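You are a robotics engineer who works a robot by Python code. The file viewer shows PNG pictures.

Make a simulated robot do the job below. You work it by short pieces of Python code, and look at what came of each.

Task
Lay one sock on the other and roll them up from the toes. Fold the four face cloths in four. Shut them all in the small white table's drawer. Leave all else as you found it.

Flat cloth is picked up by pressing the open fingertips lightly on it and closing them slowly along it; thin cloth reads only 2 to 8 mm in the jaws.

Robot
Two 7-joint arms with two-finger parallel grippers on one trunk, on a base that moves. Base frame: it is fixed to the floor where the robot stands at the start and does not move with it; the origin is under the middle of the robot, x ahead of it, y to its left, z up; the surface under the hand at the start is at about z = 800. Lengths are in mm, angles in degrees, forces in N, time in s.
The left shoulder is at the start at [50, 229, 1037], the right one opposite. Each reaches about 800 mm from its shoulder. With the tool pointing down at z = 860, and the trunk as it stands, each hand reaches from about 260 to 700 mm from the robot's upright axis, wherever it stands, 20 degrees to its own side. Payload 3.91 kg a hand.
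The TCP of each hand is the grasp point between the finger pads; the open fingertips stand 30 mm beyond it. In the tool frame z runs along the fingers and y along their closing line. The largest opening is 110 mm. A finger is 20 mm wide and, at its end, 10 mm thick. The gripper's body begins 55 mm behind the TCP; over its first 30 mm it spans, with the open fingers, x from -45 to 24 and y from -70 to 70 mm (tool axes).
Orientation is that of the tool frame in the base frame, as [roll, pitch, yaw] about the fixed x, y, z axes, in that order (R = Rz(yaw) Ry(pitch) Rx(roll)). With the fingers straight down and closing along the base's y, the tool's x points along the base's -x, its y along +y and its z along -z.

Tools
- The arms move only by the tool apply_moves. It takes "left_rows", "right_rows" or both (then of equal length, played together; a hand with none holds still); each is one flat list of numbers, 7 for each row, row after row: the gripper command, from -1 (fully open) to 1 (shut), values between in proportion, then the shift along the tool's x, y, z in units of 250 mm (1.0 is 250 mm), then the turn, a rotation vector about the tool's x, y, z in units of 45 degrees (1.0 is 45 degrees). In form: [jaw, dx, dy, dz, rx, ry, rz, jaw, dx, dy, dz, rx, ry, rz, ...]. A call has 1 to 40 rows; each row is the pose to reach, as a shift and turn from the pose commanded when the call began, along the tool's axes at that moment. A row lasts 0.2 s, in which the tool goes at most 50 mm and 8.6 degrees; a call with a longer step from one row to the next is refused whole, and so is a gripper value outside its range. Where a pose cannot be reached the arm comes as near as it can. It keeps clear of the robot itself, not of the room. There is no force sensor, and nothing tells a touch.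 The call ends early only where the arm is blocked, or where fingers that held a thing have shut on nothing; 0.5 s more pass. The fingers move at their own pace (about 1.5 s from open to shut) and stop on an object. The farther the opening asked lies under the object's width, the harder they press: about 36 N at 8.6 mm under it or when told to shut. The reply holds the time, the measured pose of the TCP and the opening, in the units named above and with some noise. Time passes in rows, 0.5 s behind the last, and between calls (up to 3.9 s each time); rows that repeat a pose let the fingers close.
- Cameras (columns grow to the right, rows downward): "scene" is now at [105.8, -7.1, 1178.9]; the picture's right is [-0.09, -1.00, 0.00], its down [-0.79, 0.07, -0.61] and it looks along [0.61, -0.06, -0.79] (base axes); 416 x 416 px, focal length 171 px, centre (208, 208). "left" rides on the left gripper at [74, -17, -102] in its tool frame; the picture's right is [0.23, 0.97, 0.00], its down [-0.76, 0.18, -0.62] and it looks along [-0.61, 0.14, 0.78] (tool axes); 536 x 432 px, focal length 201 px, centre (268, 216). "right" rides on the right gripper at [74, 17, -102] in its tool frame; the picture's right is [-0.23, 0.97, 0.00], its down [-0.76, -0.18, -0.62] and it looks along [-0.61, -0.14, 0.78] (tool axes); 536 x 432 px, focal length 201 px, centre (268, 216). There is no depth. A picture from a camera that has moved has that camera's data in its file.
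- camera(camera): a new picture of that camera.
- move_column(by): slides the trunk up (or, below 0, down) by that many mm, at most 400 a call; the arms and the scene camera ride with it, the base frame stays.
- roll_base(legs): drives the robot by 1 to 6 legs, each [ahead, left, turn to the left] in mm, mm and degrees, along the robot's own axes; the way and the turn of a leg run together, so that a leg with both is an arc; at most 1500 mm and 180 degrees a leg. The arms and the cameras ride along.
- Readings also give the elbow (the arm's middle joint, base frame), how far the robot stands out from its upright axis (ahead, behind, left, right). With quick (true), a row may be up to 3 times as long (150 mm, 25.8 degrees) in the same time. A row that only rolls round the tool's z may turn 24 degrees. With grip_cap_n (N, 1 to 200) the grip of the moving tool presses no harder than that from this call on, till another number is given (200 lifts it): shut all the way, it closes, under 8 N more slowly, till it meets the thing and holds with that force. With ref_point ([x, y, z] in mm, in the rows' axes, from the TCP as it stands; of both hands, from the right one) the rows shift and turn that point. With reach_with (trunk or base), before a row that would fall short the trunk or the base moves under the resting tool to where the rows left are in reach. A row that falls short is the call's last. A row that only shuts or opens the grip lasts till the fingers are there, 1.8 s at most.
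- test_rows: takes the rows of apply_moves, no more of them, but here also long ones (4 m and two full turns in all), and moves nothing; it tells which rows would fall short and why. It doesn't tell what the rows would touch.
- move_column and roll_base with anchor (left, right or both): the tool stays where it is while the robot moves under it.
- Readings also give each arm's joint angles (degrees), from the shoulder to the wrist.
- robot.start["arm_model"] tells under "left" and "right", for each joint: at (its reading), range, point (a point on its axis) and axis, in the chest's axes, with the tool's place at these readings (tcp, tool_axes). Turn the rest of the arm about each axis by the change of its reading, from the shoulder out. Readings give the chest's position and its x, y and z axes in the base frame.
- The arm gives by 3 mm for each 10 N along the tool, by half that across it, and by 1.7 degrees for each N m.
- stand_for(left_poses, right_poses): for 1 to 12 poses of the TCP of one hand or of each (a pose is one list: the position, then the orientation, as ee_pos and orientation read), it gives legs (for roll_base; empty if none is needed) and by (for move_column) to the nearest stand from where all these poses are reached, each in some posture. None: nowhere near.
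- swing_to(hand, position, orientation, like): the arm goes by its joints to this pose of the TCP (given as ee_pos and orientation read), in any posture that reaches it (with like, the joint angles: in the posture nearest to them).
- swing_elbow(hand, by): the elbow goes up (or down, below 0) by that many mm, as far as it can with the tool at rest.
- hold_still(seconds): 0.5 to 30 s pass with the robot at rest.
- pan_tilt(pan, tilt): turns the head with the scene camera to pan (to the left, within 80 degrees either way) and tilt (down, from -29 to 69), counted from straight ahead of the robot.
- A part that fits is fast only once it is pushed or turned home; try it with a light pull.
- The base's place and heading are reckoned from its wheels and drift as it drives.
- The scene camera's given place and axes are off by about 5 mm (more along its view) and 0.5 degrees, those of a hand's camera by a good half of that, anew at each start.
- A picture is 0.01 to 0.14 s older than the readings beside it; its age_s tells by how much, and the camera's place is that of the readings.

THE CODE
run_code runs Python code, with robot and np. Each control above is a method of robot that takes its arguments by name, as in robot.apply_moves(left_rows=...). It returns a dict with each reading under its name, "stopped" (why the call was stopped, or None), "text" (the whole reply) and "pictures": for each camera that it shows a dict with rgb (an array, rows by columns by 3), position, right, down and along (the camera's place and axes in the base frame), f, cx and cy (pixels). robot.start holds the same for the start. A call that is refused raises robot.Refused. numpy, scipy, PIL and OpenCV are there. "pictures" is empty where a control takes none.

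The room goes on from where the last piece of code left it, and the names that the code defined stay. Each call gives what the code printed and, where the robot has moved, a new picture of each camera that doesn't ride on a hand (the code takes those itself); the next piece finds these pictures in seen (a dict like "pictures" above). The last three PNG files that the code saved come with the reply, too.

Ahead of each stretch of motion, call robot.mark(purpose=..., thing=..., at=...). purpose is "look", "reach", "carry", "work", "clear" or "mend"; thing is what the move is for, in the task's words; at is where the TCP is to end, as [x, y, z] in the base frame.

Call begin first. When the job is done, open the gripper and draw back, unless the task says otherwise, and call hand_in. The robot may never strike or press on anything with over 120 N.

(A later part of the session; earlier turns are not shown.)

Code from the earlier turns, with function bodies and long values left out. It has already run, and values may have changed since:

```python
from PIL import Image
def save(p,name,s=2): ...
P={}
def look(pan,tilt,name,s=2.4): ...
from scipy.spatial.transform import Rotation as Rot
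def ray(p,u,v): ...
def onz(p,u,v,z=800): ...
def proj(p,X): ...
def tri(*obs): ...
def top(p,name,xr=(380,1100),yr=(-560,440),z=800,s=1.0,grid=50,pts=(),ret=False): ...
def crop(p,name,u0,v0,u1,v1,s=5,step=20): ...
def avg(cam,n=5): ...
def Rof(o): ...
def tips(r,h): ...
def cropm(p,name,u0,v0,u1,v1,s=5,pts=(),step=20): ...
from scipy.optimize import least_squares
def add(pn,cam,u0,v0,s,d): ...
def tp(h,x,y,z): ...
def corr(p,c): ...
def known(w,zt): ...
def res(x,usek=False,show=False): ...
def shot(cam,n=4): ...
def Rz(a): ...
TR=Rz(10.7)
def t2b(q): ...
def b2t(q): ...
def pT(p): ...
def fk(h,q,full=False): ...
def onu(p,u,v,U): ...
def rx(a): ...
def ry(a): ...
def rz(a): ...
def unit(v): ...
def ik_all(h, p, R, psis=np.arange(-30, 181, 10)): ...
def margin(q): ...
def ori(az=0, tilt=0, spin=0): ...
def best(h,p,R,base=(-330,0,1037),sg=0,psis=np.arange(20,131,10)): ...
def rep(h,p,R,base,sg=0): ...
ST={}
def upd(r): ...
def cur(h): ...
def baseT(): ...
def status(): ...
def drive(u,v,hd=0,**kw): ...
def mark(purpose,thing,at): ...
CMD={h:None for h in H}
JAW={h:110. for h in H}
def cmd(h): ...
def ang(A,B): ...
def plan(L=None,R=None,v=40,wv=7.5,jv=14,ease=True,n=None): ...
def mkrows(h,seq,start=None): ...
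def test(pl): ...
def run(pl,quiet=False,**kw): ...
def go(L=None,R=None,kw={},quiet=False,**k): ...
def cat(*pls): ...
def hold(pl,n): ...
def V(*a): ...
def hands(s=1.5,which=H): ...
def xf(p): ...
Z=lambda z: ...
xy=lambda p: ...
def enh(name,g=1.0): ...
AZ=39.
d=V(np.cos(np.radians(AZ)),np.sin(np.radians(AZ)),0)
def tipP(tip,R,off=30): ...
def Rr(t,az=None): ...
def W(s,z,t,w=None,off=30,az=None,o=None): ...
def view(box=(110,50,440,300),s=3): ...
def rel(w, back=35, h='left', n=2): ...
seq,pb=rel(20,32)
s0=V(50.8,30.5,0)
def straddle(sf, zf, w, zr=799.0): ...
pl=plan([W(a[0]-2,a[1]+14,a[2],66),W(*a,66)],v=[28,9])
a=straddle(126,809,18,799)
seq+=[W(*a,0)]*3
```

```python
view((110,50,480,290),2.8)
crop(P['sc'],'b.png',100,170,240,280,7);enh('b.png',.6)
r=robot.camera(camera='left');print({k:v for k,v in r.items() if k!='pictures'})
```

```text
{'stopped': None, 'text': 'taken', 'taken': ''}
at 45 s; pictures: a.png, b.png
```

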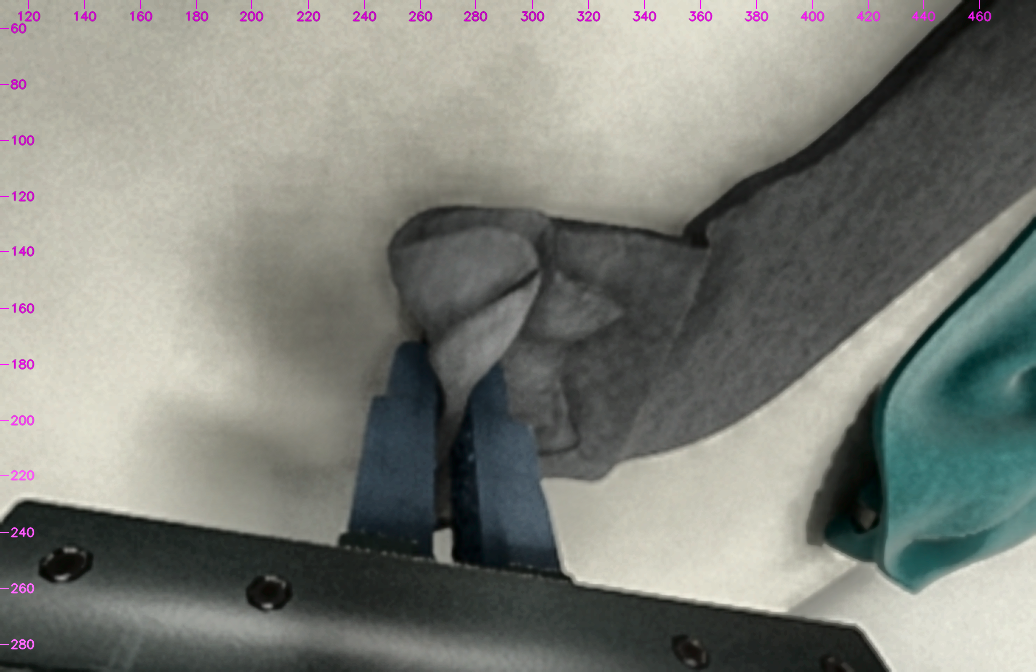

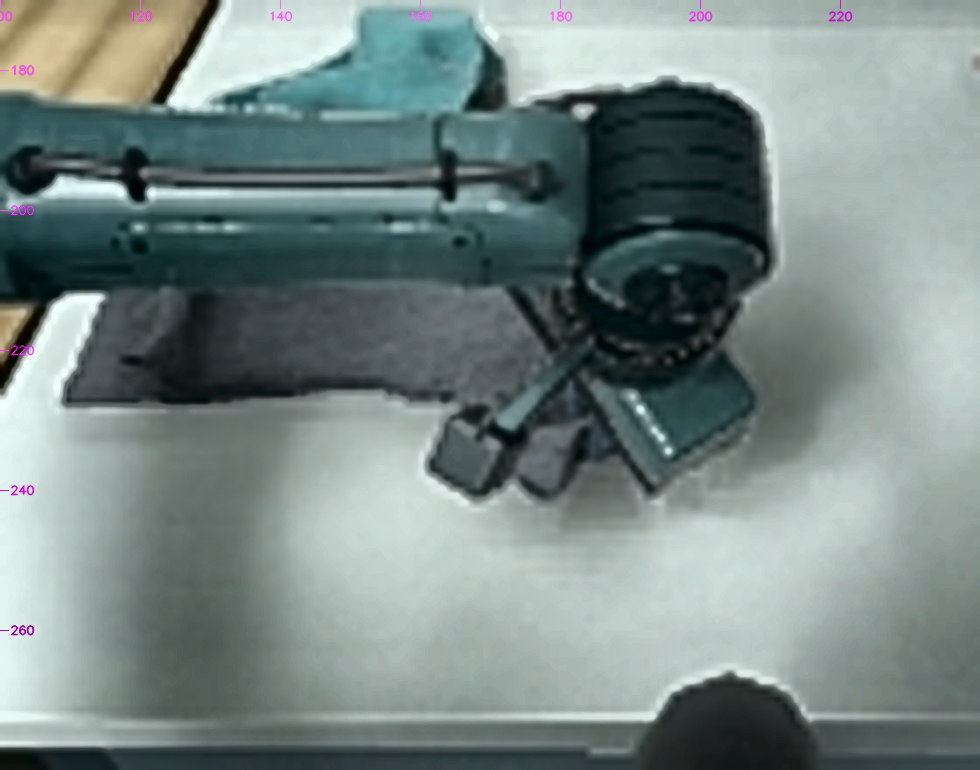

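```python
mark('work','socks',s0+d*180+Z(840))
pl=plan([W(122,822,8),W(134,838,-20),W(154,832,-43),W(160,819,-52)],v=22)
test(pl);run(pl)
view((110,50,480,290),2.8)
crop(P['sc'],'b.png',100,170,240,280,7);enh('b.png',.6)
```

```text
11 rows: every row is in reach
left [193.  145.9 837.2] err [-0.5 -0.2 -0.3] 0.1deg w 6.2 q [  69   13  -71   31  111 -108  -31]
at 48 s; pictures: scene, a.png, b.png
```

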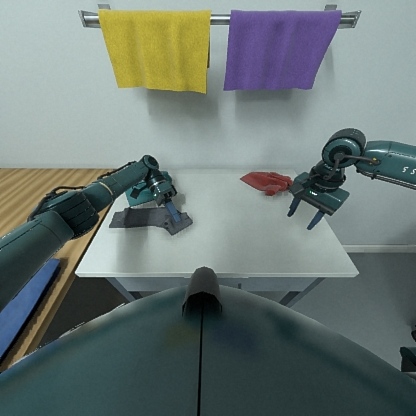

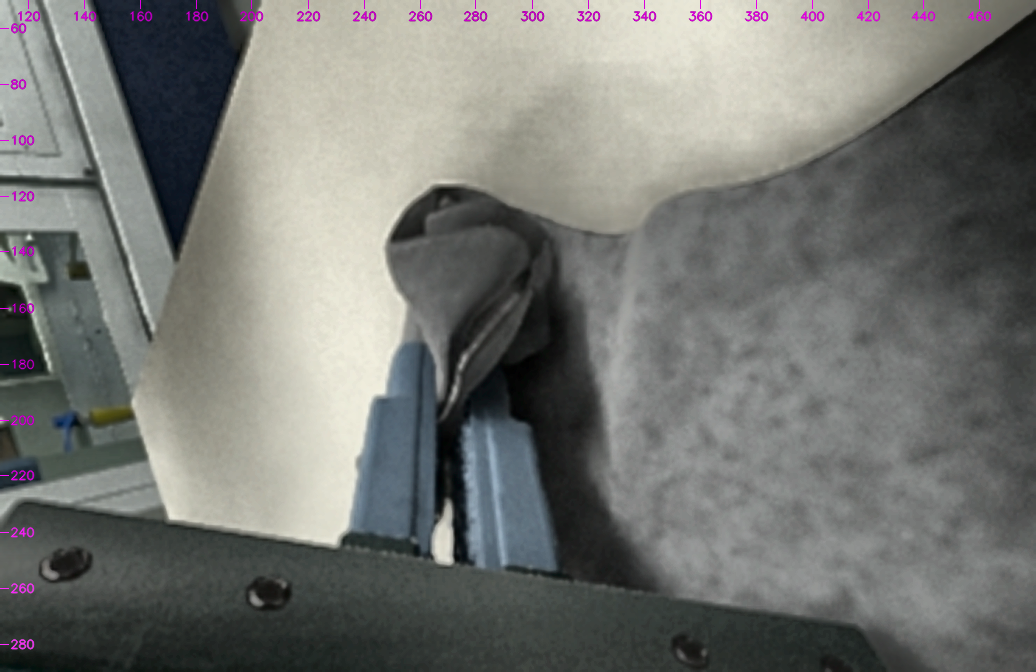

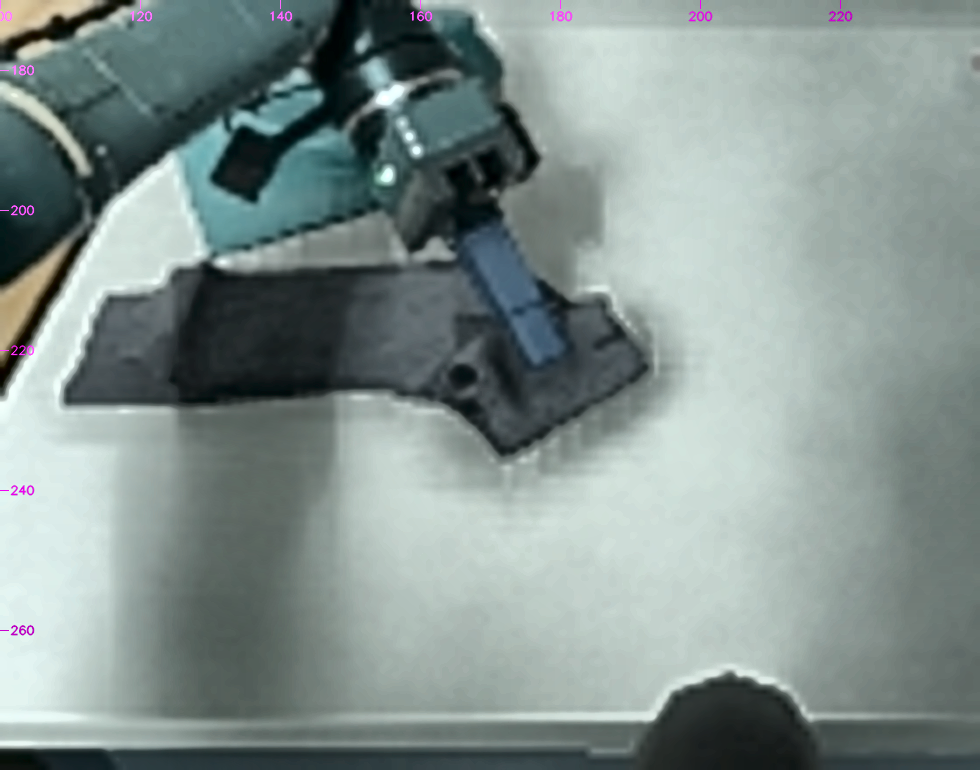

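```python
ST['left_width']=6.2
seq,pb=rel(26,30)
run({'left':seq},True,grip_cap_n=25)
go([(pb,),W(160,866,-3,66,az=41)],v=30)
view((90,30,450,290))
top(P['left'],'b.png',(80,300),(40,280),815,4,25,pts=[s0+d*s for s in(120,140,160,180,200)]);enh('b.png',.6)
crop(P['sc'],'c.png',120,180,220,260,8);enh('c.png',.6)
```

```text
left [172.7 136.1 895.9] err [-0.1 -0.4 -0.1] 0.1deg w 65.8 q [ 79  29 -82  90  84 -92  11]
at 52 s; pictures: scene, a.png, b.png, c.png
```

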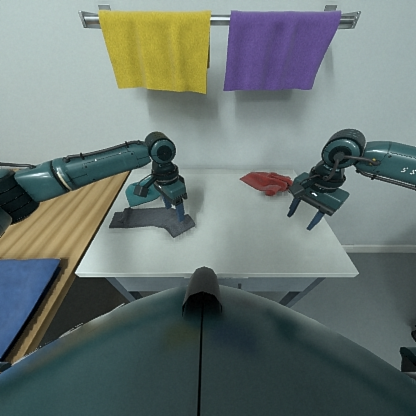

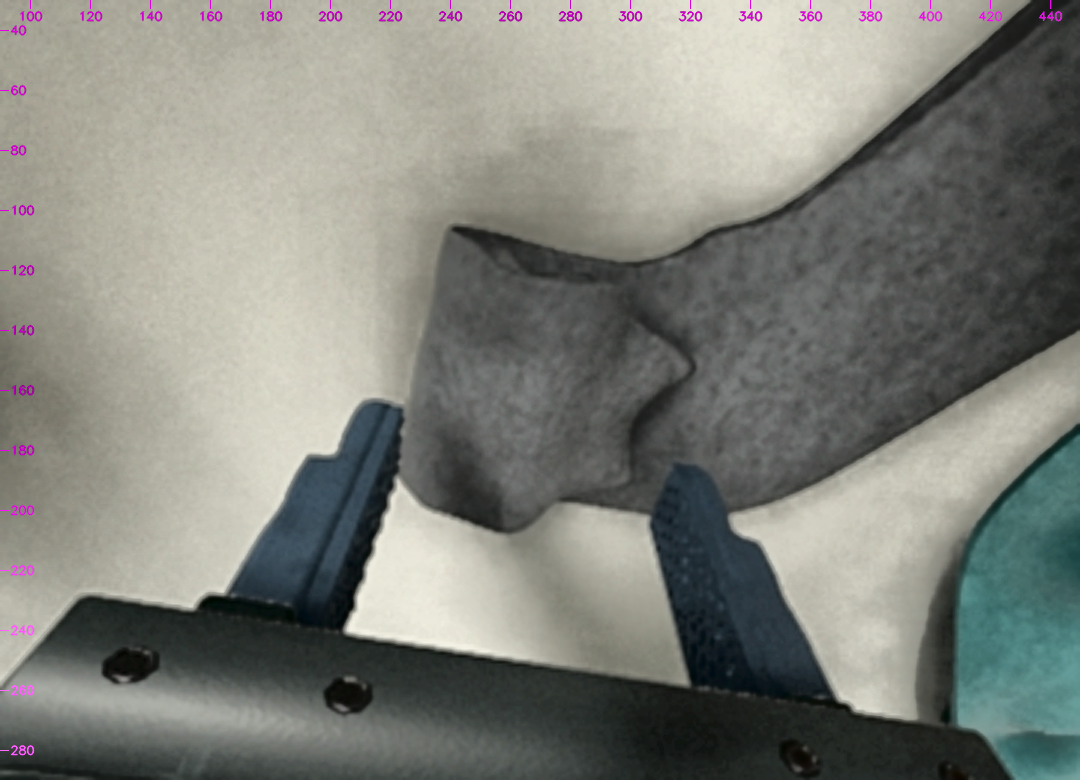

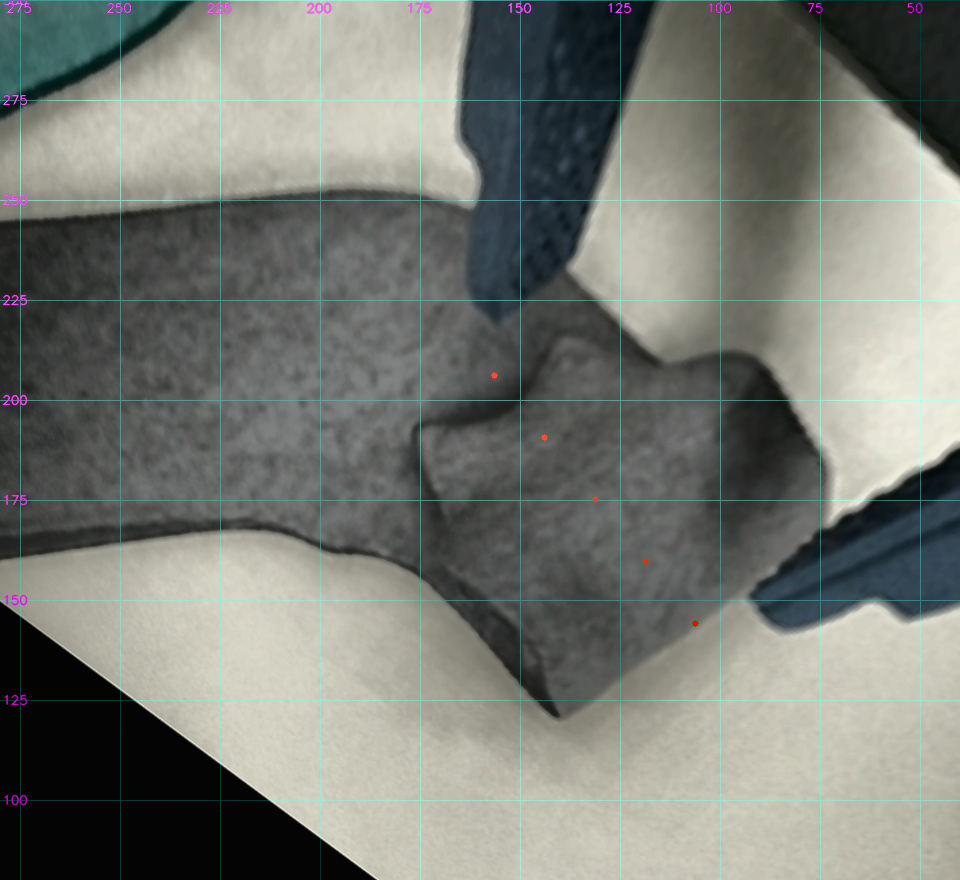

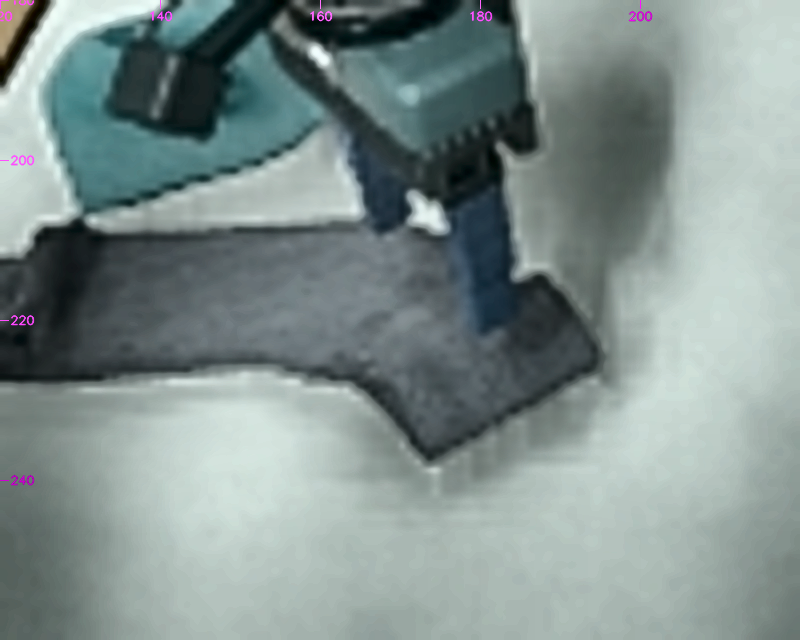

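```python
P['left']=pT(shot('left',12))
crop(P['left'],'a.png',205,90,345,220,7);enh('a.png',1.2)
P['sc']=pT(shot('scene',12));crop(P['sc'],'c.png',150,200,205,245,16);enh('c.png',1)
status()
```

```text
left [172.7 136.1 895.9] z [-0.04, -0.04, -1.0] w 65.8 q [ 79  29 -82  90  84 -92  11] elb [  11.  392. 1076.]
right [ 109.7 -239.5  929.6] z [-0.0, 0.0, -1.0] w 50.1 q [ 90  61 -91 112 -90  89 -77] elb [ -93. -463. 1126.]
t 51.7 base (array([-313.1,   24.7]), np.float64(0.40000000000000036)) chest 1124.9 stopped None
at 52 s; pictures: a.png, c.png
```

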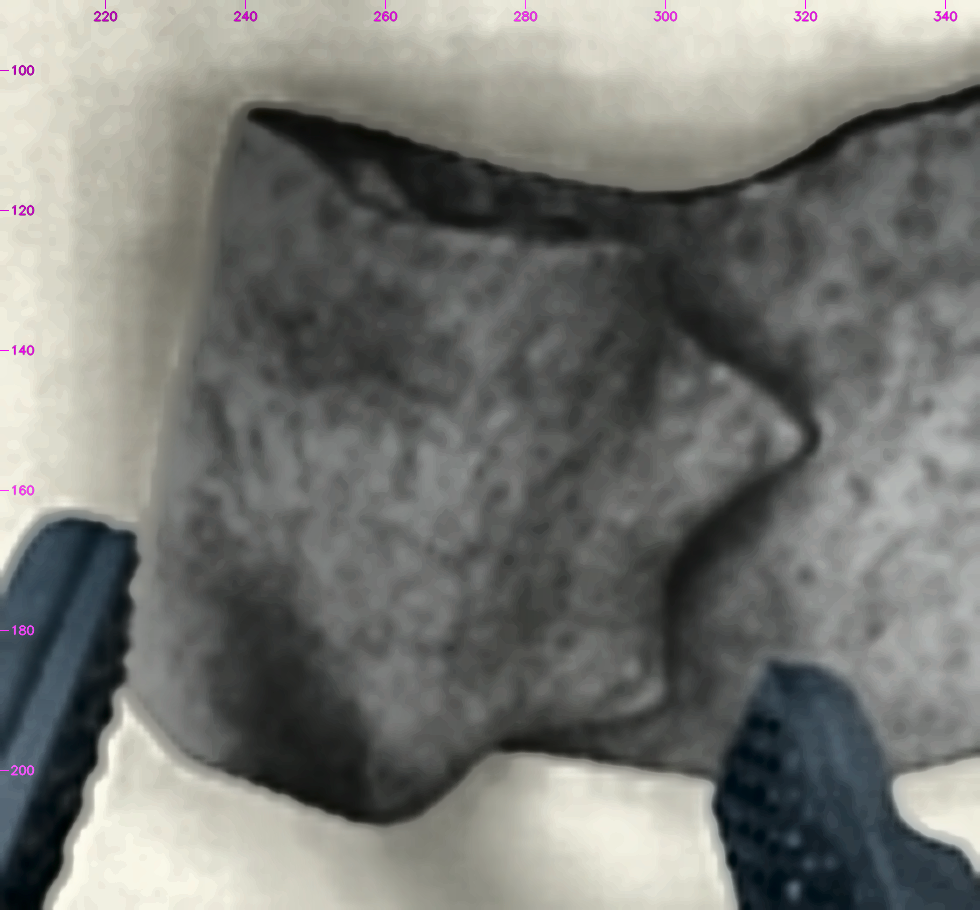

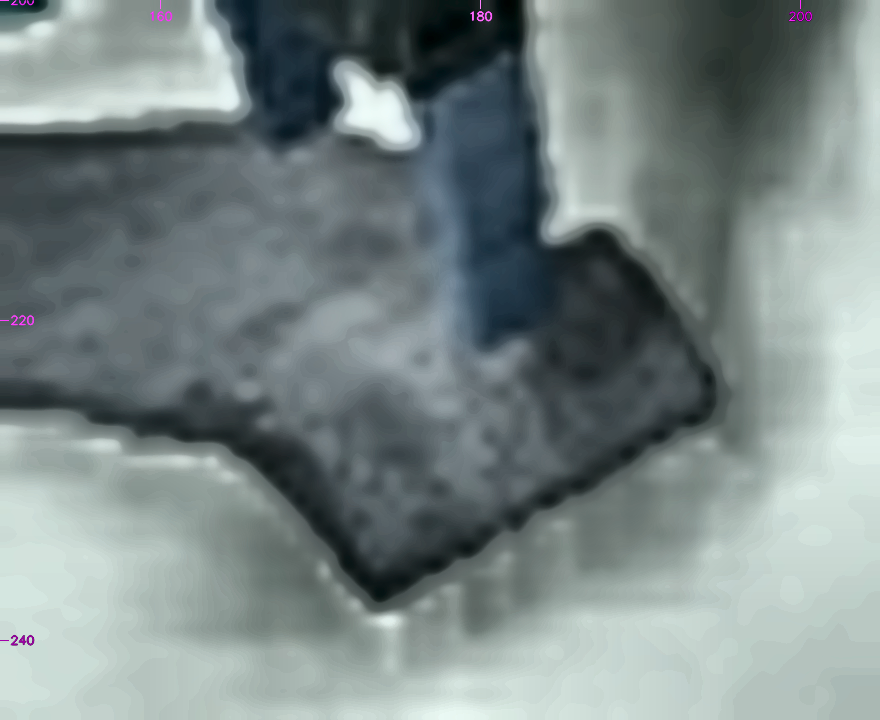

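```python
n_=V(-np.sin(np.radians(39)),np.cos(np.radians(39)),0)
Rs=ori(-51,57,-51)
print('x',Rs[:,0],'y',Rs[:,1],'z',Rs[:,2])
tipS=s0+d*155.5-n_*20+Z(811)
pS=tipP(tipS,Rs)
def chest(): return b2t(ST['chest position']),TR.T@np.array(ST['chest axes']).T
def iks(h,p,R,psis=np.arange(0,140,10),show=True,mm=0):
    c,Rc=chest();L=[(ps,q,c+Rc@e) for ps,q,e in ik_all(h,Rc.T@(p-c),Rc.T@R,psis) if margin(q)>mm]
    if show:
        for ps,q,e in L: print(ps,np.round(q).astype(int),e.round())
    return L
def fkT(h,q):
    c,Rc=chest();p,R,pts,ax=fk(h,q,True);return c+Rc@p,Rc@R,c+pts@Rc.T
iks('left',pS,Rs)
pre=pS+Z(150)
Rp=ori(-51,75,-51)
print('pre');iks('left',pre,Rp)
def spinseq(p,R,a,step=20,j=None,h='left'):
    n=int(np.ceil(abs(a)/step));return [(p,R@Rz(a*(i+1)/n),JAW[h] if j is None else j) for i in range(n)]
pl=plan([(pre,Rp,83)]);pl['left']+=spinseq(pre,Rp,360,20,83);test(pl)
```

```text
x [-0.3  0.4 -0.8] y [ 0.8  0.6 -0. ] z [ 0.5 -0.7 -0.5]
0 [  6   0   0 110  42 -76 -46] [-211.  256.  819.]
0 [   6    0    0  110 -138   76  134] [-211.  256.  819.]
10 [  7   8  -6 110  46 -70 -40] [-209.  297.  822.]
10 [   7    8   -6  110 -134   70  140] [-209.  297.  822.]
20 [  8  16 -12 110  49 -64 -34] [-204.  337.  831.]
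20 [   8   16  -12  110 -131   64  146] [-204.  337.  831.]
30 [ 10  24 -19 110  52 -58 -28] [-195.  375.  846.]
30 [  10   24  -19  110 -128   58  152] [-195.  375.  846.]
40 [ 14  31 -27 110  54 -51 -22] [-183.  408.  867.]
40 [  14   31  -27  110 -126   51  158] [-183.  408.  867.]
50 [ 19  38 -35 110  55 -44 -15] [-168.  438.  892.]
50 [  19   38  -35  110 -125   44  165] [-168.  438.  892.]
60 [ 26  44 -46 110  55 -38  -8] [-151.  462.  921.]
60 [  26   44  -46  110 -125   38  172] [-151.  462.  921.]
70 [ 35  49 -59 110  54 -31   0] [-132.  479.  954.]
80 [ 47  52 -74 110  50 -24  11] [-112.  490.  988.]
80 [  47   52  -74  110 -130   24 -169] [-112.  490.  988.]
90 [ 60  53 -90 110  40 -18  27] [ -91.  493. 1024.]
90 [  60   53  -90  110 -140   18 -153] [ -91.  493. 1024.]
100 [  73   52 -107  110   21  -14   53] [ -71.  490. 1059.]
100 [  73   52 -107  110 -159   14 -127] [ -71.  490. 1059.]
110 [  85   49 -122  110   -8  -13   89] [ -50.  479. 1094.]
120 [  94   44 -134  110  -33  -16  120] [ -31.  462. 1126.]
120 [  94   44 -134  110  147   16  -60] [ -31.  462. 1126.]
130 [ 101   38 -145  110  -46  -21  140] [ -14.  438. 1156.]
130 [ 101   38 -145  110  134   21  -40] [ -14.  438. 1156.]
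pre
0 [ 13   1   3 122  54 -78 -36] [-173.  261.  828.]
0 [  13    1    3  122 -126   78  144] [-173.  261.  828.]
10 [ 13   9  -2 122  57 -70 -31] [-174.  306.  832.]
10 [  13    9   -2  122 -123   70  149] [-174.  306.  832.]
20 [ 14  18  -7 122  59 -63 -26] [-173.  349.  843.]
20 [  14   18   -7  122 -121   63  154] [-173.  349.  843.]
30 [ 16  26 -13 122  61 -55 -21] [-170.  390.  861.]
30 [  16   26  -13  122 -119   55  159] [-170.  390.  861.]
40 [ 18  35 -19 122  63 -47 -15] [-165.  427.  885.]
40 [  18   35  -19  122 -117   47  165] [-165.  427.  885.]
50 [ 23  43 -27 122  63 -39  -9] [-157.  459.  916.]
50 [  23   43  -27  122 -117   39  171] [-157.  459.  916.]
60 [ 29  50 -37 122  62 -32  -2] [-148.  485.  950.]
70 [ 39  56 -50 122  58 -24   7] [-137.  505.  989.]
80 [ 53  61 -67 122  49 -17  22] [-125.  517. 1030.]
80 [  53   61  -67  122 -131   17 -158] [-125.  517. 1030.]
90 [ 71  62 -88 122  25 -11  52] [-112.  522. 1073.]
90 [  71   62  -88  122 -155   11 -128] [-112.  522. 1073.]
100 [  89   61 -109  122  -18  -11  100] [ -99.  519. 1116.]
100 [  89   61 -109  122  162   11  -80] [ -99.  519. 1116.]
110 [ 104   57 -127  122  -46  -16  133] [ -85.  508. 1157.]
110 [ 104   57 -127  122  134   16  -47] [ -85.  508. 1157.]
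120 [ 114   51 -141  122  -57  -23  150] [ -72.  490. 1195.]
120 [ 114   51 -141  122  123   23  -30] [ -72.  490. 1195.]
120 [-66 129  39 122 -57 -23 150] [ -72.  490. 1195.]
120 [-66 129  39 122 123  23 -30] [ -72.  490. 1195.]
130 [-58 136  29 122 -62 -30 160] [ -60.  465. 1230.]
130 [-58 136  29 122 118  30 -20] [ -60.  465. 1230.]
30 rows: every row is in reach
at 52 s; pictures: scene
```

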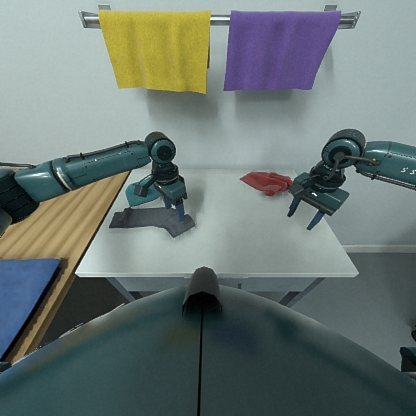

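```python
for a in(400,440,-200,-240,-280):
    pl=plan([(pre,Rp,83)]);pl['left']+=spinseq(pre,Rp,a,20,83);print(a);test(pl)
# wind the wrist back on the way, then come down to the side grip
def spun(pl,h,a,i0=0,i1=None):
    s=pl[h];n=len(s);i1=n if i1 is None else i1
    pl=dict(pl);pl[h]=[(p,R@Rz(a*np.clip((i+1-i0)/(i1-i0),0,1)),j) for i,(p,R,j) in enumerate(s)];return pl
pl=plan([(pre,Rp,83)]);pl['left']+=spinseq(pre,Rp,360,20,83)
pl['left']+=[(pre+(pS-pre)*k/5,ori(-51,75-18*k/5,-51),83) for k in range(1,6)]
test(pl)
```

```text
400
32 rows: every row is in reach
440
34 rows: every row is in reach
-200
22 rows: every row is in reach
-240
24 rows: every row is in reach
-280
26 rows: every row is in reach
35 rows: every row is in reach
at 52 s; pictures: scene
```

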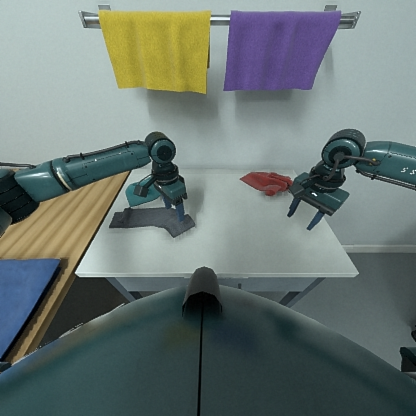

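```python
for a in(500,600,-400,-560):
    pl=plan([(pre,Rp,83)]);pl['left']+=spinseq(pre,Rp,a,22,83);print(a);test(pl)
p,R=cmd('left');test({'left':spinseq(p,R,300)})
```

```text
500
35 rows: every row is in reach
600
40 rows: every row is in reach
-400
31 rows: every row is in reach
-560
38 rows: every row is in reach
15 rows: every row is in reach
at 52 s; pictures: scene
```

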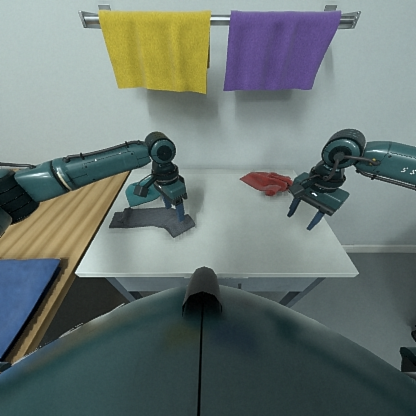

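```python
def mkrows(h,seq,start=None):
    p0,R0=start or cmd(h);rows=[];pj=JAW[h];prv=np.zeros(3)
    for p,Rm,j in seq:
        if j<12: j=0 if (j<pj or pj==0) else 12
        pj=j
        rv=np.degrees(Rot.from_matrix(R0.T@Rm).as_rotvec());a=np.linalg.norm(rv)
        ax=rv/a if a>1e-4 else (unit(prv) if np.linalg.norm(prv)>1e-4 else np.zeros(3))
        rv=min([ax*(a+k*360) for k in(-2,-1,0,1,2)],key=lambda c:np.linalg.norm(c-prv));prv=rv
        rows+=[float(np.clip(1-2*j/110,-1,1))]+list(R0.T@(p-p0)/250)+list(rv/45)
    return [float(x) for x in rows]
p,R=cmd('left');test({'left':spinseq(p,R,300)})
for a in(200,260,300,360):
    pl=plan([(pre,Rp,83)]);pl['left']+=spinseq(pre,Rp,a,22,83);print(a);test(pl)
```

```text
15 rows: left hand would fall short: row 10, 11, 12, 13, 14, 15 (row 10: joint 7 at its end (1 is at the shoulder); short by 0.0 mm and 16.0 degrees; another posture of the arm reaches the last pose; with reach_with the robot looks for a place from which the rows are in reach)
200
22 rows: every row is in reach
260
24 rows: every row is in reach
300
26 rows: every row is in reach
360
29 rows: left hand would fall short: row 28, 29 (row 28: joint 3, 7 at its end (1 is at the shoulder); short by 4.0 mm and 12.0 degrees; another posture of the arm reaches the last pose; with reach_with the robot looks for a place from which the rows are in reach)
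at 52 s; pictures: scene
```

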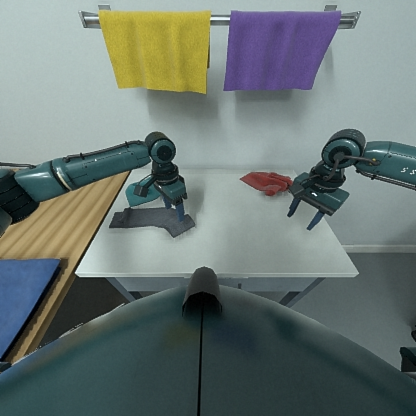

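```python
def simswing(h,q1,q0=None,n=10):
    q0=np.array(ST[h+'_joint angles'] if q0 is None else q0)
    for a in np.linspace(0,1,n+1):
        p,R,pts=fkT(h,q0+(np.array(q1)-q0)*a)
        cam=p+R@V(85,0,-105)
        print('tip',(p+30*R[:,2]).round(),'cam',cam.round(),'wrist',pts[5].round(),'elb',pts[3].round())
pre=pS+V(-10,12,100);Rp=ori(-51,64,-51)
L=iks('left',pre,Rp,[80,90])
q1=[q for ps,q,e in L if q[5]>0][0]
simswing('left',q1)
```

```text
80 [ 50  60 -67 121  56 -26  13] [-130.  517. 1023.]
80 [  50   60  -67  121 -124   26 -167] [-130.  517. 1023.]
90 [ 68  62 -87 121  48 -19  27] [-115.  522. 1065.]
90 [  68   62  -87  121 -132   19 -153] [-115.  522. 1065.]
tip [172. 135. 866.] cam [ 121.  204. 1001.] wrist [ 180.  143. 1086.] elb [  11.  391. 1076.]
tip [246. 149. 867.] cam [170. 233. 979.] wrist [ 172.  159. 1074.] elb [   1.  406. 1064.]
tip [307. 159. 898.] cam [220. 254. 993.] wrist [ 162.  175. 1063.] elb [ -11.  421. 1054.]
tip [342. 161. 949.] cam [ 249.  256. 1036.] wrist [ 151.  190. 1052.] elb [ -23.  435. 1045.]
tip [ 348.  150. 1004.] cam [ 245.  237. 1089.] wrist [ 139.  205. 1043.] elb [ -37.  449. 1037.]
tip [ 326.  128. 1046.] cam [ 206.  200. 1123.] wrist [ 126.  219. 1035.] elb [ -51.  462. 1030.]
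tip [ 285.  101. 1063.] cam [ 146.  159. 1117.] wrist [ 112.  232. 1028.] elb [ -66.  474. 1026.]
tip [ 239.   78. 1051.] cam [  90.  134. 1069.] wrist [  97.  245. 1022.] elb [ -82.  486. 1022.]
tip [ 200.   70. 1012.] cam [ 58. 141. 996.] wrist [  82.  256. 1017.] elb [ -98.  497. 1021.]
tip [178.  85. 961.] cam [ 55. 182. 929.] wrist [  67.  267. 1013.] elb [-114.  507. 1021.]
tip [175. 123. 914.] cam [ 75. 247. 897.] wrist [  51.  277. 1011.] elb [-130.  517. 1023.]
at 52 s; pictures: none, as the robot has not moved
```

```python
def swing(h,p,R,like=None):
    o=Rot.from_matrix(TR@R).as_euler('xyz',degrees=True)
    kw=dict(hand=h,position=[float(x) for x in t2b(p)],orientation=[float(x) for x in o])
    if like is not None: kw['like']=[float(x) for x in like]
    r=upd(robot.swing_to(**kw));CMD[h]=None
    pp,RR=cur(h);print(h,pp,'err',pp-p,'%.1f'%ang(R,RR),np.round(ST[h+'_joint angles']).astype(int),'t',ST['t'],r['stopped']);return r
mark('reach','socks',pS)
q1=[q for ps,q,e in L if q[5]>0][1]
try:
    r=swing('left',pre,Rp,q1)
    view((90,30,450,290))
except robot.Refused as e: print(e)
```

```text
left [158.9 143.9 927.4] err [ 0.5 -0.5  0.1] 0.1 [  68   62  -88  121 -132   19 -152] t 57.1 None
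at 57 s; pictures: scene, a.png
```

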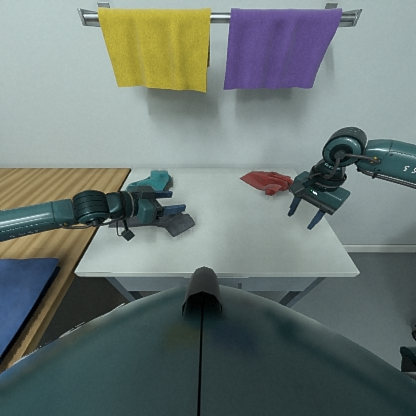

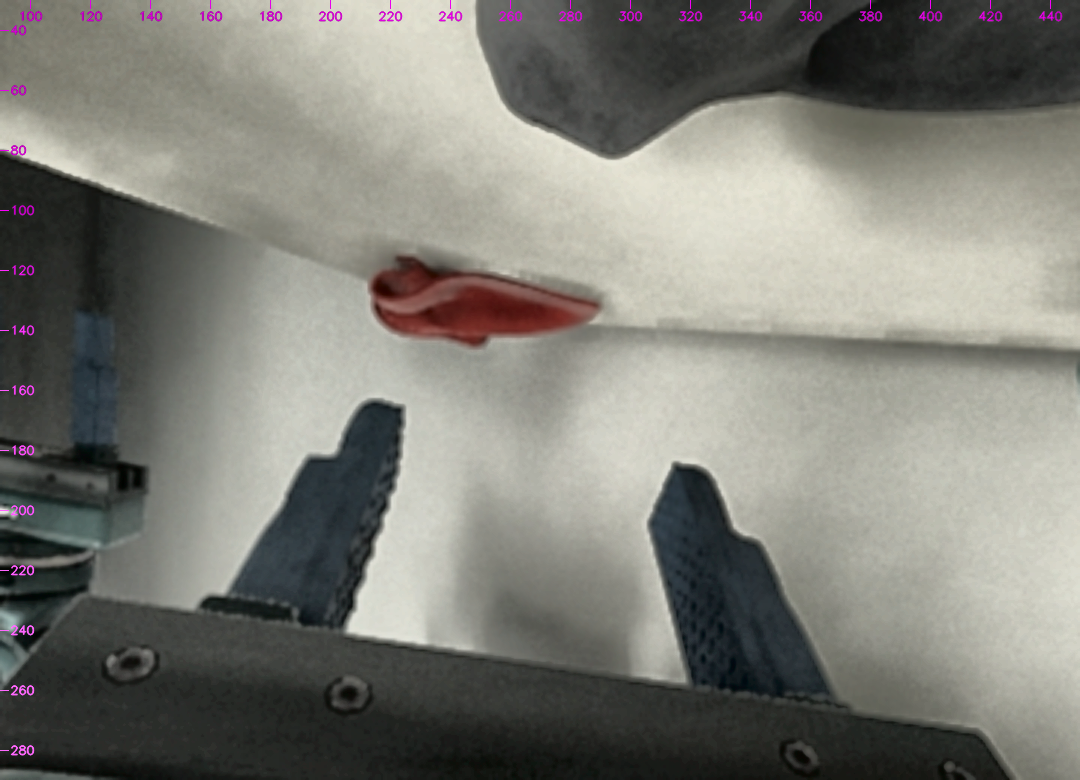

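```python
def Rside(t,tilt=51): return Rot.from_rotvec(-n_*np.radians(t)).as_matrix()@ori(-51,tilt,-51)
def WS(s,z,t,w,nn=-20,tilt=51): R=Rside(t,tilt);return (tipP(s0+d*s+n_*nn+Z(z),R),R,w)
pl=plan([WS(155.5,850,2,84,-5)],v=30)
test(cat(pl,{'left':[WS(155.5,830,3,84),WS(155.5,810.5,4,84),WS(158,810.5,7,50),WS(160,810.5,12,14)]}))
run(pl)
view((60,0,480,280),2.5)
im=Image.open('a.png').rotate(180);im.save('a.png')
crop(P['sc'],'b.png',90,170,230,280,7)
```

```text
7 rows: every row is in reach
left [159.8 143.1 868.6] err [ 0.1  1.  -0.3] 0.3deg w 84.3 q [  70   57  -93  117 -129   29 -157]
at 58 s; pictures: scene, a.png, b.png
```

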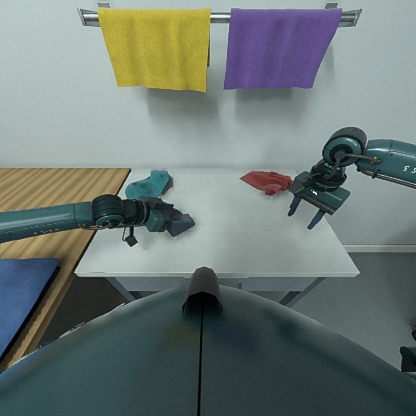

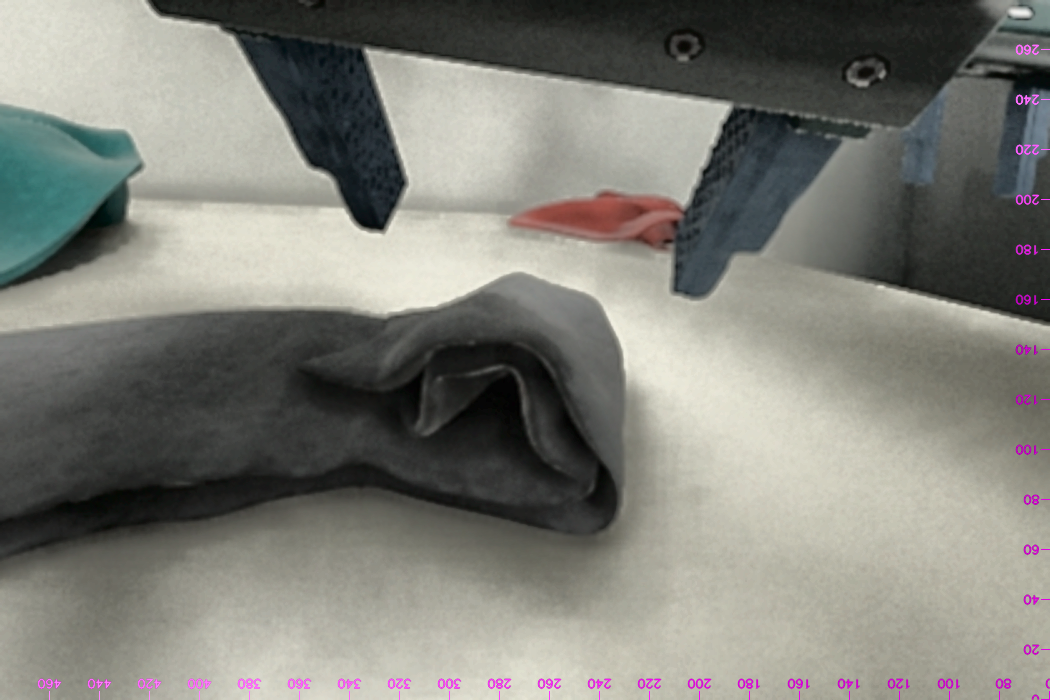

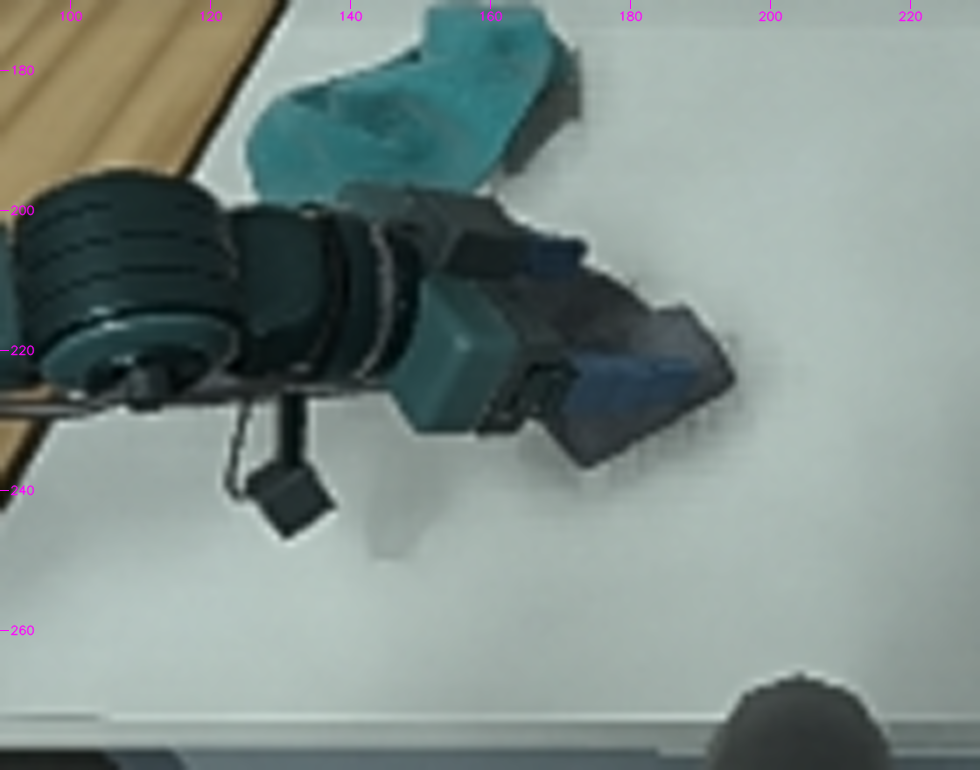

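```python
pl=plan([WS(156,826,3,84,-17),WS(156,811,4,84,-19)],v=[22,9]);run(pl)
seq=[WS(156+(84-w)*.04,811+(84-w)*.008,4+(84-w)*.08,w,-19) for w in(74,64,54,44,34,24,14)]
seq+=[WS(159,811.8,10,0,-19)]*3
run({'left':seq},grip_cap_n=30)
def sideview(box=(60,0,480,280),s=2.5):
    view(box,s);Image.open('a.png').rotate(180).save('a.png')
sideview()
```

```text
left [168.  131.6 829.2] err [-0.3  0.4 -0.6] 0.3deg w 84.3 q [  64   52  -92  112 -138   28 -154]
left [168.8 132.2 830.8] err [-0.3  0.3  0.4] 0.2deg w 9.8 q [  61   52  -89  114 -148   32 -151]
at 62 s; pictures: scene, a.png
```

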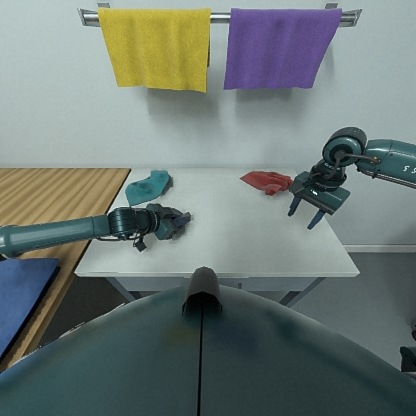

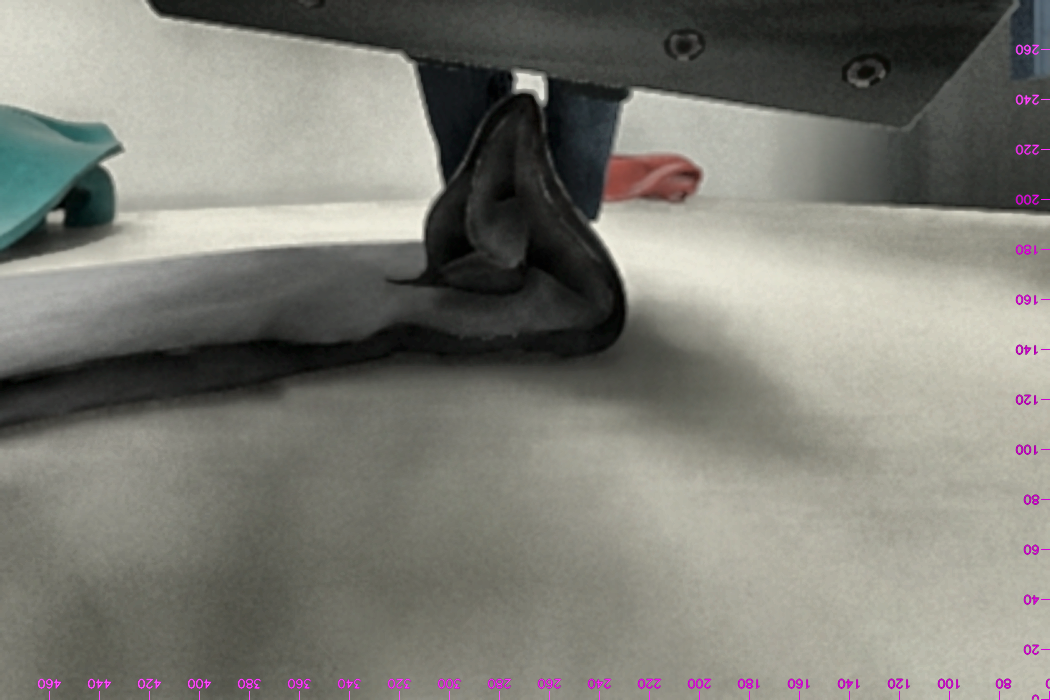

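```python
status()
def straight(h,tip,psi_el=None):
    # pose with the wrist straight and the fingers level, fingertips at `tip`
    def f(x):
        p,R,pts=fkT(h,[*x,0,0,0]);return np.r_[p+30*R[:,2]-tip,500*(R[2,2]-0.03)]
    s=least_squares(f,[80,45,-88,90]);p,R,pts=fkT(h,[*s.x,0,0,0]);return s.x,R[:,2],pts[3]
for tip in([220,20,1060],[200,-20,1060],[240,60,1050],[200,40,1040]):
    q,zz,el=straight('left',V(*tip));print(tip,q,zz.round(2).tolist(),np.degrees(np.arctan2(zz[1],zz[0])),el)
```

```text
left [168.8 132.2 830.8] z [0.57, -0.53, -0.62] w 9.8 q [  61   52  -89  114 -148   32 -151] elb [ -83.  488. 1022.]
right [ 109.6 -239.5  929.7] z [-0.0, 0.0, -1.0] w 50.1 q [ 91  61 -91 112 -90  89 -77] elb [ -93. -463. 1123.]
t 61.8 base (array([-313.1,   24.7]), np.float64(0.40000000000000036)) chest 1121.3 stopped None
[220, 20, 1060] [ 70.7  46.  -78.6 109.1] [0.48, -0.88, 0.03] -61.240408222042696 [ -47.2  466.4 1049. ]
[200, -20, 1060] [ 72.2  41.3 -80.8 108.8] [0.41, -0.91, 0.03] -65.93850809878683 [ -29.8  446.8 1049. ]
[240, 60, 1050] [ 66.3  49.7 -74.7 108.4] [0.56, -0.83, 0.03] -56.11829432291362 [ -65.9  480.9 1039.6]
[200, 40, 1040] [ 63.3  50.3 -74.4 113.7] [0.49, -0.87, 0.03] -60.50285712339114 [ -72.7  483.1 1030.4]
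at 62 s; pictures: none, as the robot has not moved
```

```python
def Rw(az,el,roll):
    # fingers along azimuth az, elevation el (down +), rolled forward by `roll` from camera-underneath
    return ori(az,90-el,az)@Rz(-roll)
tipW=V(225,30,1055);AW=-60
def WW(tip,az,el,roll): R=Rw(az,el,roll);return (tipP(tip,R),R,0)
pl=plan([WW(V(192,120,850),-52,33,-4),WW(V(212,125,925),-55,16,5),WW(V(222,80,1010),-58,3,20),WW(tipW,AW,-2,30)],v=35)
test(pl)
mark('work','socks',tipP(tipW,Rw(AW,-2,0)));run(pl)
sideview((0,0,536,300),2)
crop(P['sc'],'b.png',90,100,260,280,6)
```

```text
10 rows: every row is in reach
left [ 210.4   56.3 1053.6] err [ 0.4  0.3 -0.4] 0.2deg w 9.0 q [  71   47  -80  109 -103   -2 -151]
at 65 s; pictures: scene, a.png, b.png
```

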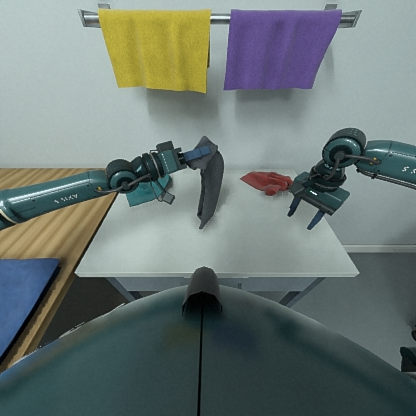

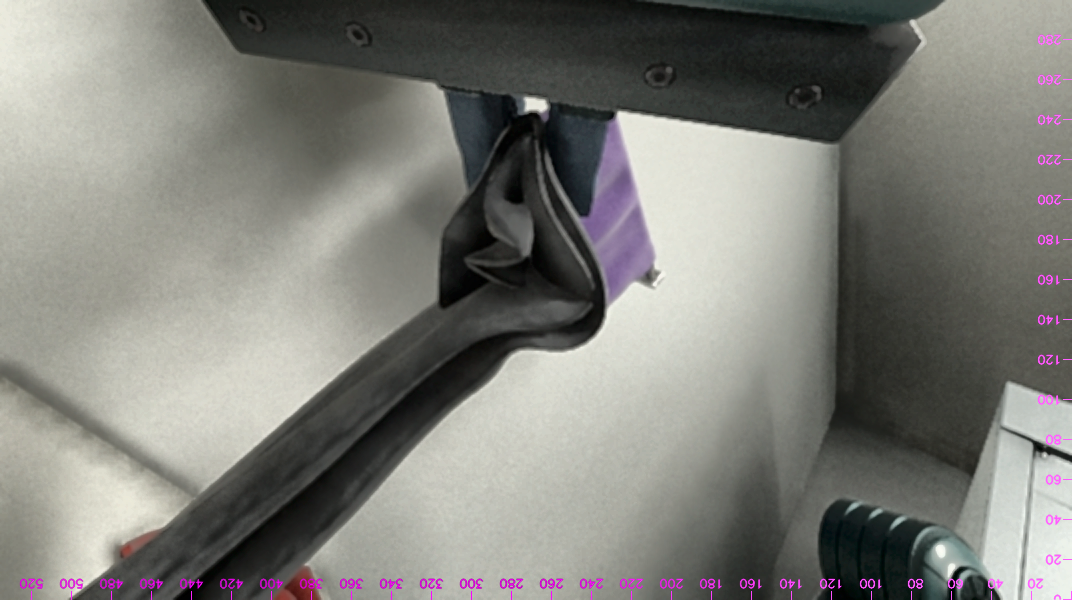

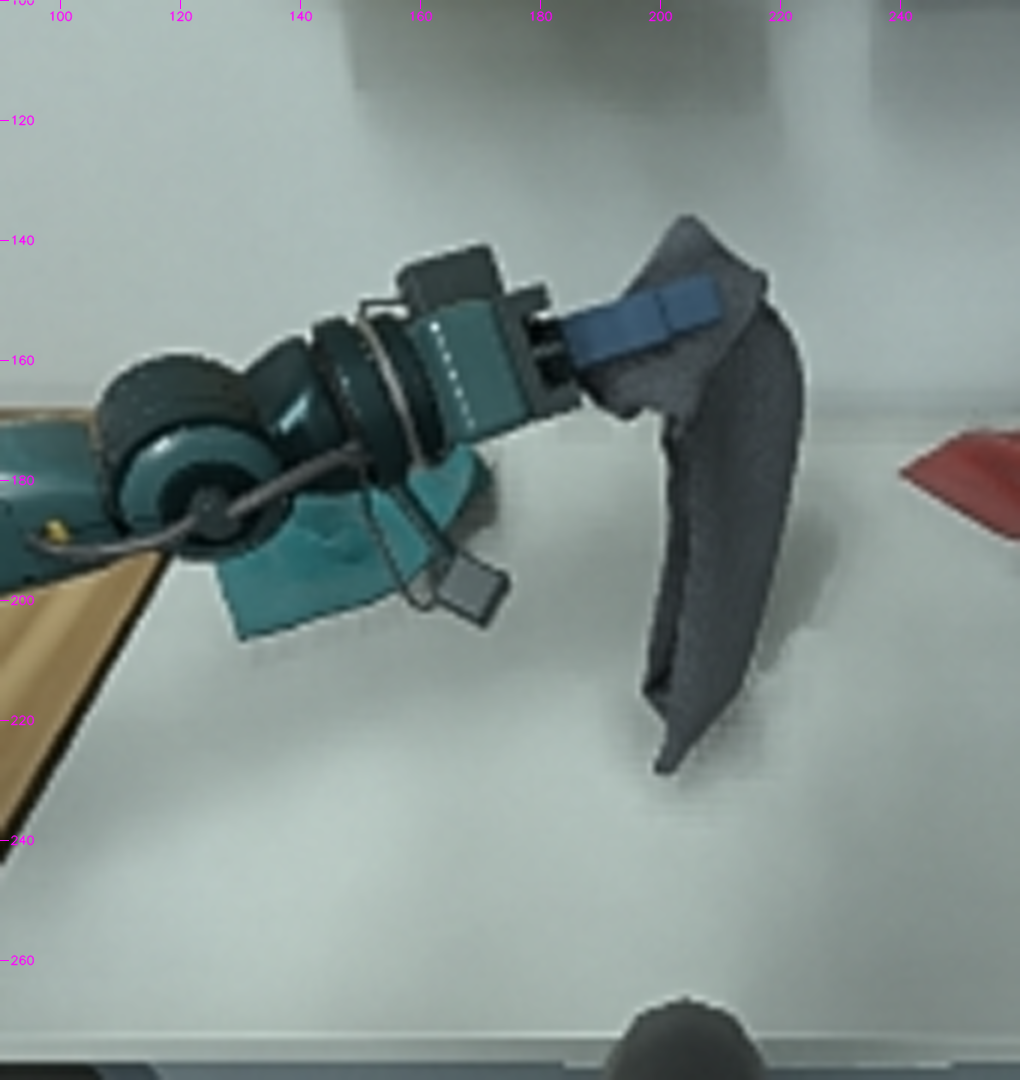

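```python
seq=[WW(tipW+Z(4*k),AW,-2-5.5*k,30+4*k) for k in range(1,5)]
tipW=tipW+Z(16)
seq+=[WW(tipW,AW,-24,a) for a in(62,80,98,116,134,150,160)]
pl={'left':seq};test(pl);run(pl)
sideview((0,0,536,300),2)
crop(P['sc'],'b.png',120,100,260,250,7)
```

```text
11 rows: every row is in reach
left [ 211.4   54.1 1058.5] err [ 0.1  0.4 -0.3] 0.3deg w 8.4 q [  75   42  -96  101 -103  -38  -22]
at 69 s; pictures: scene, a.png, b.png
```

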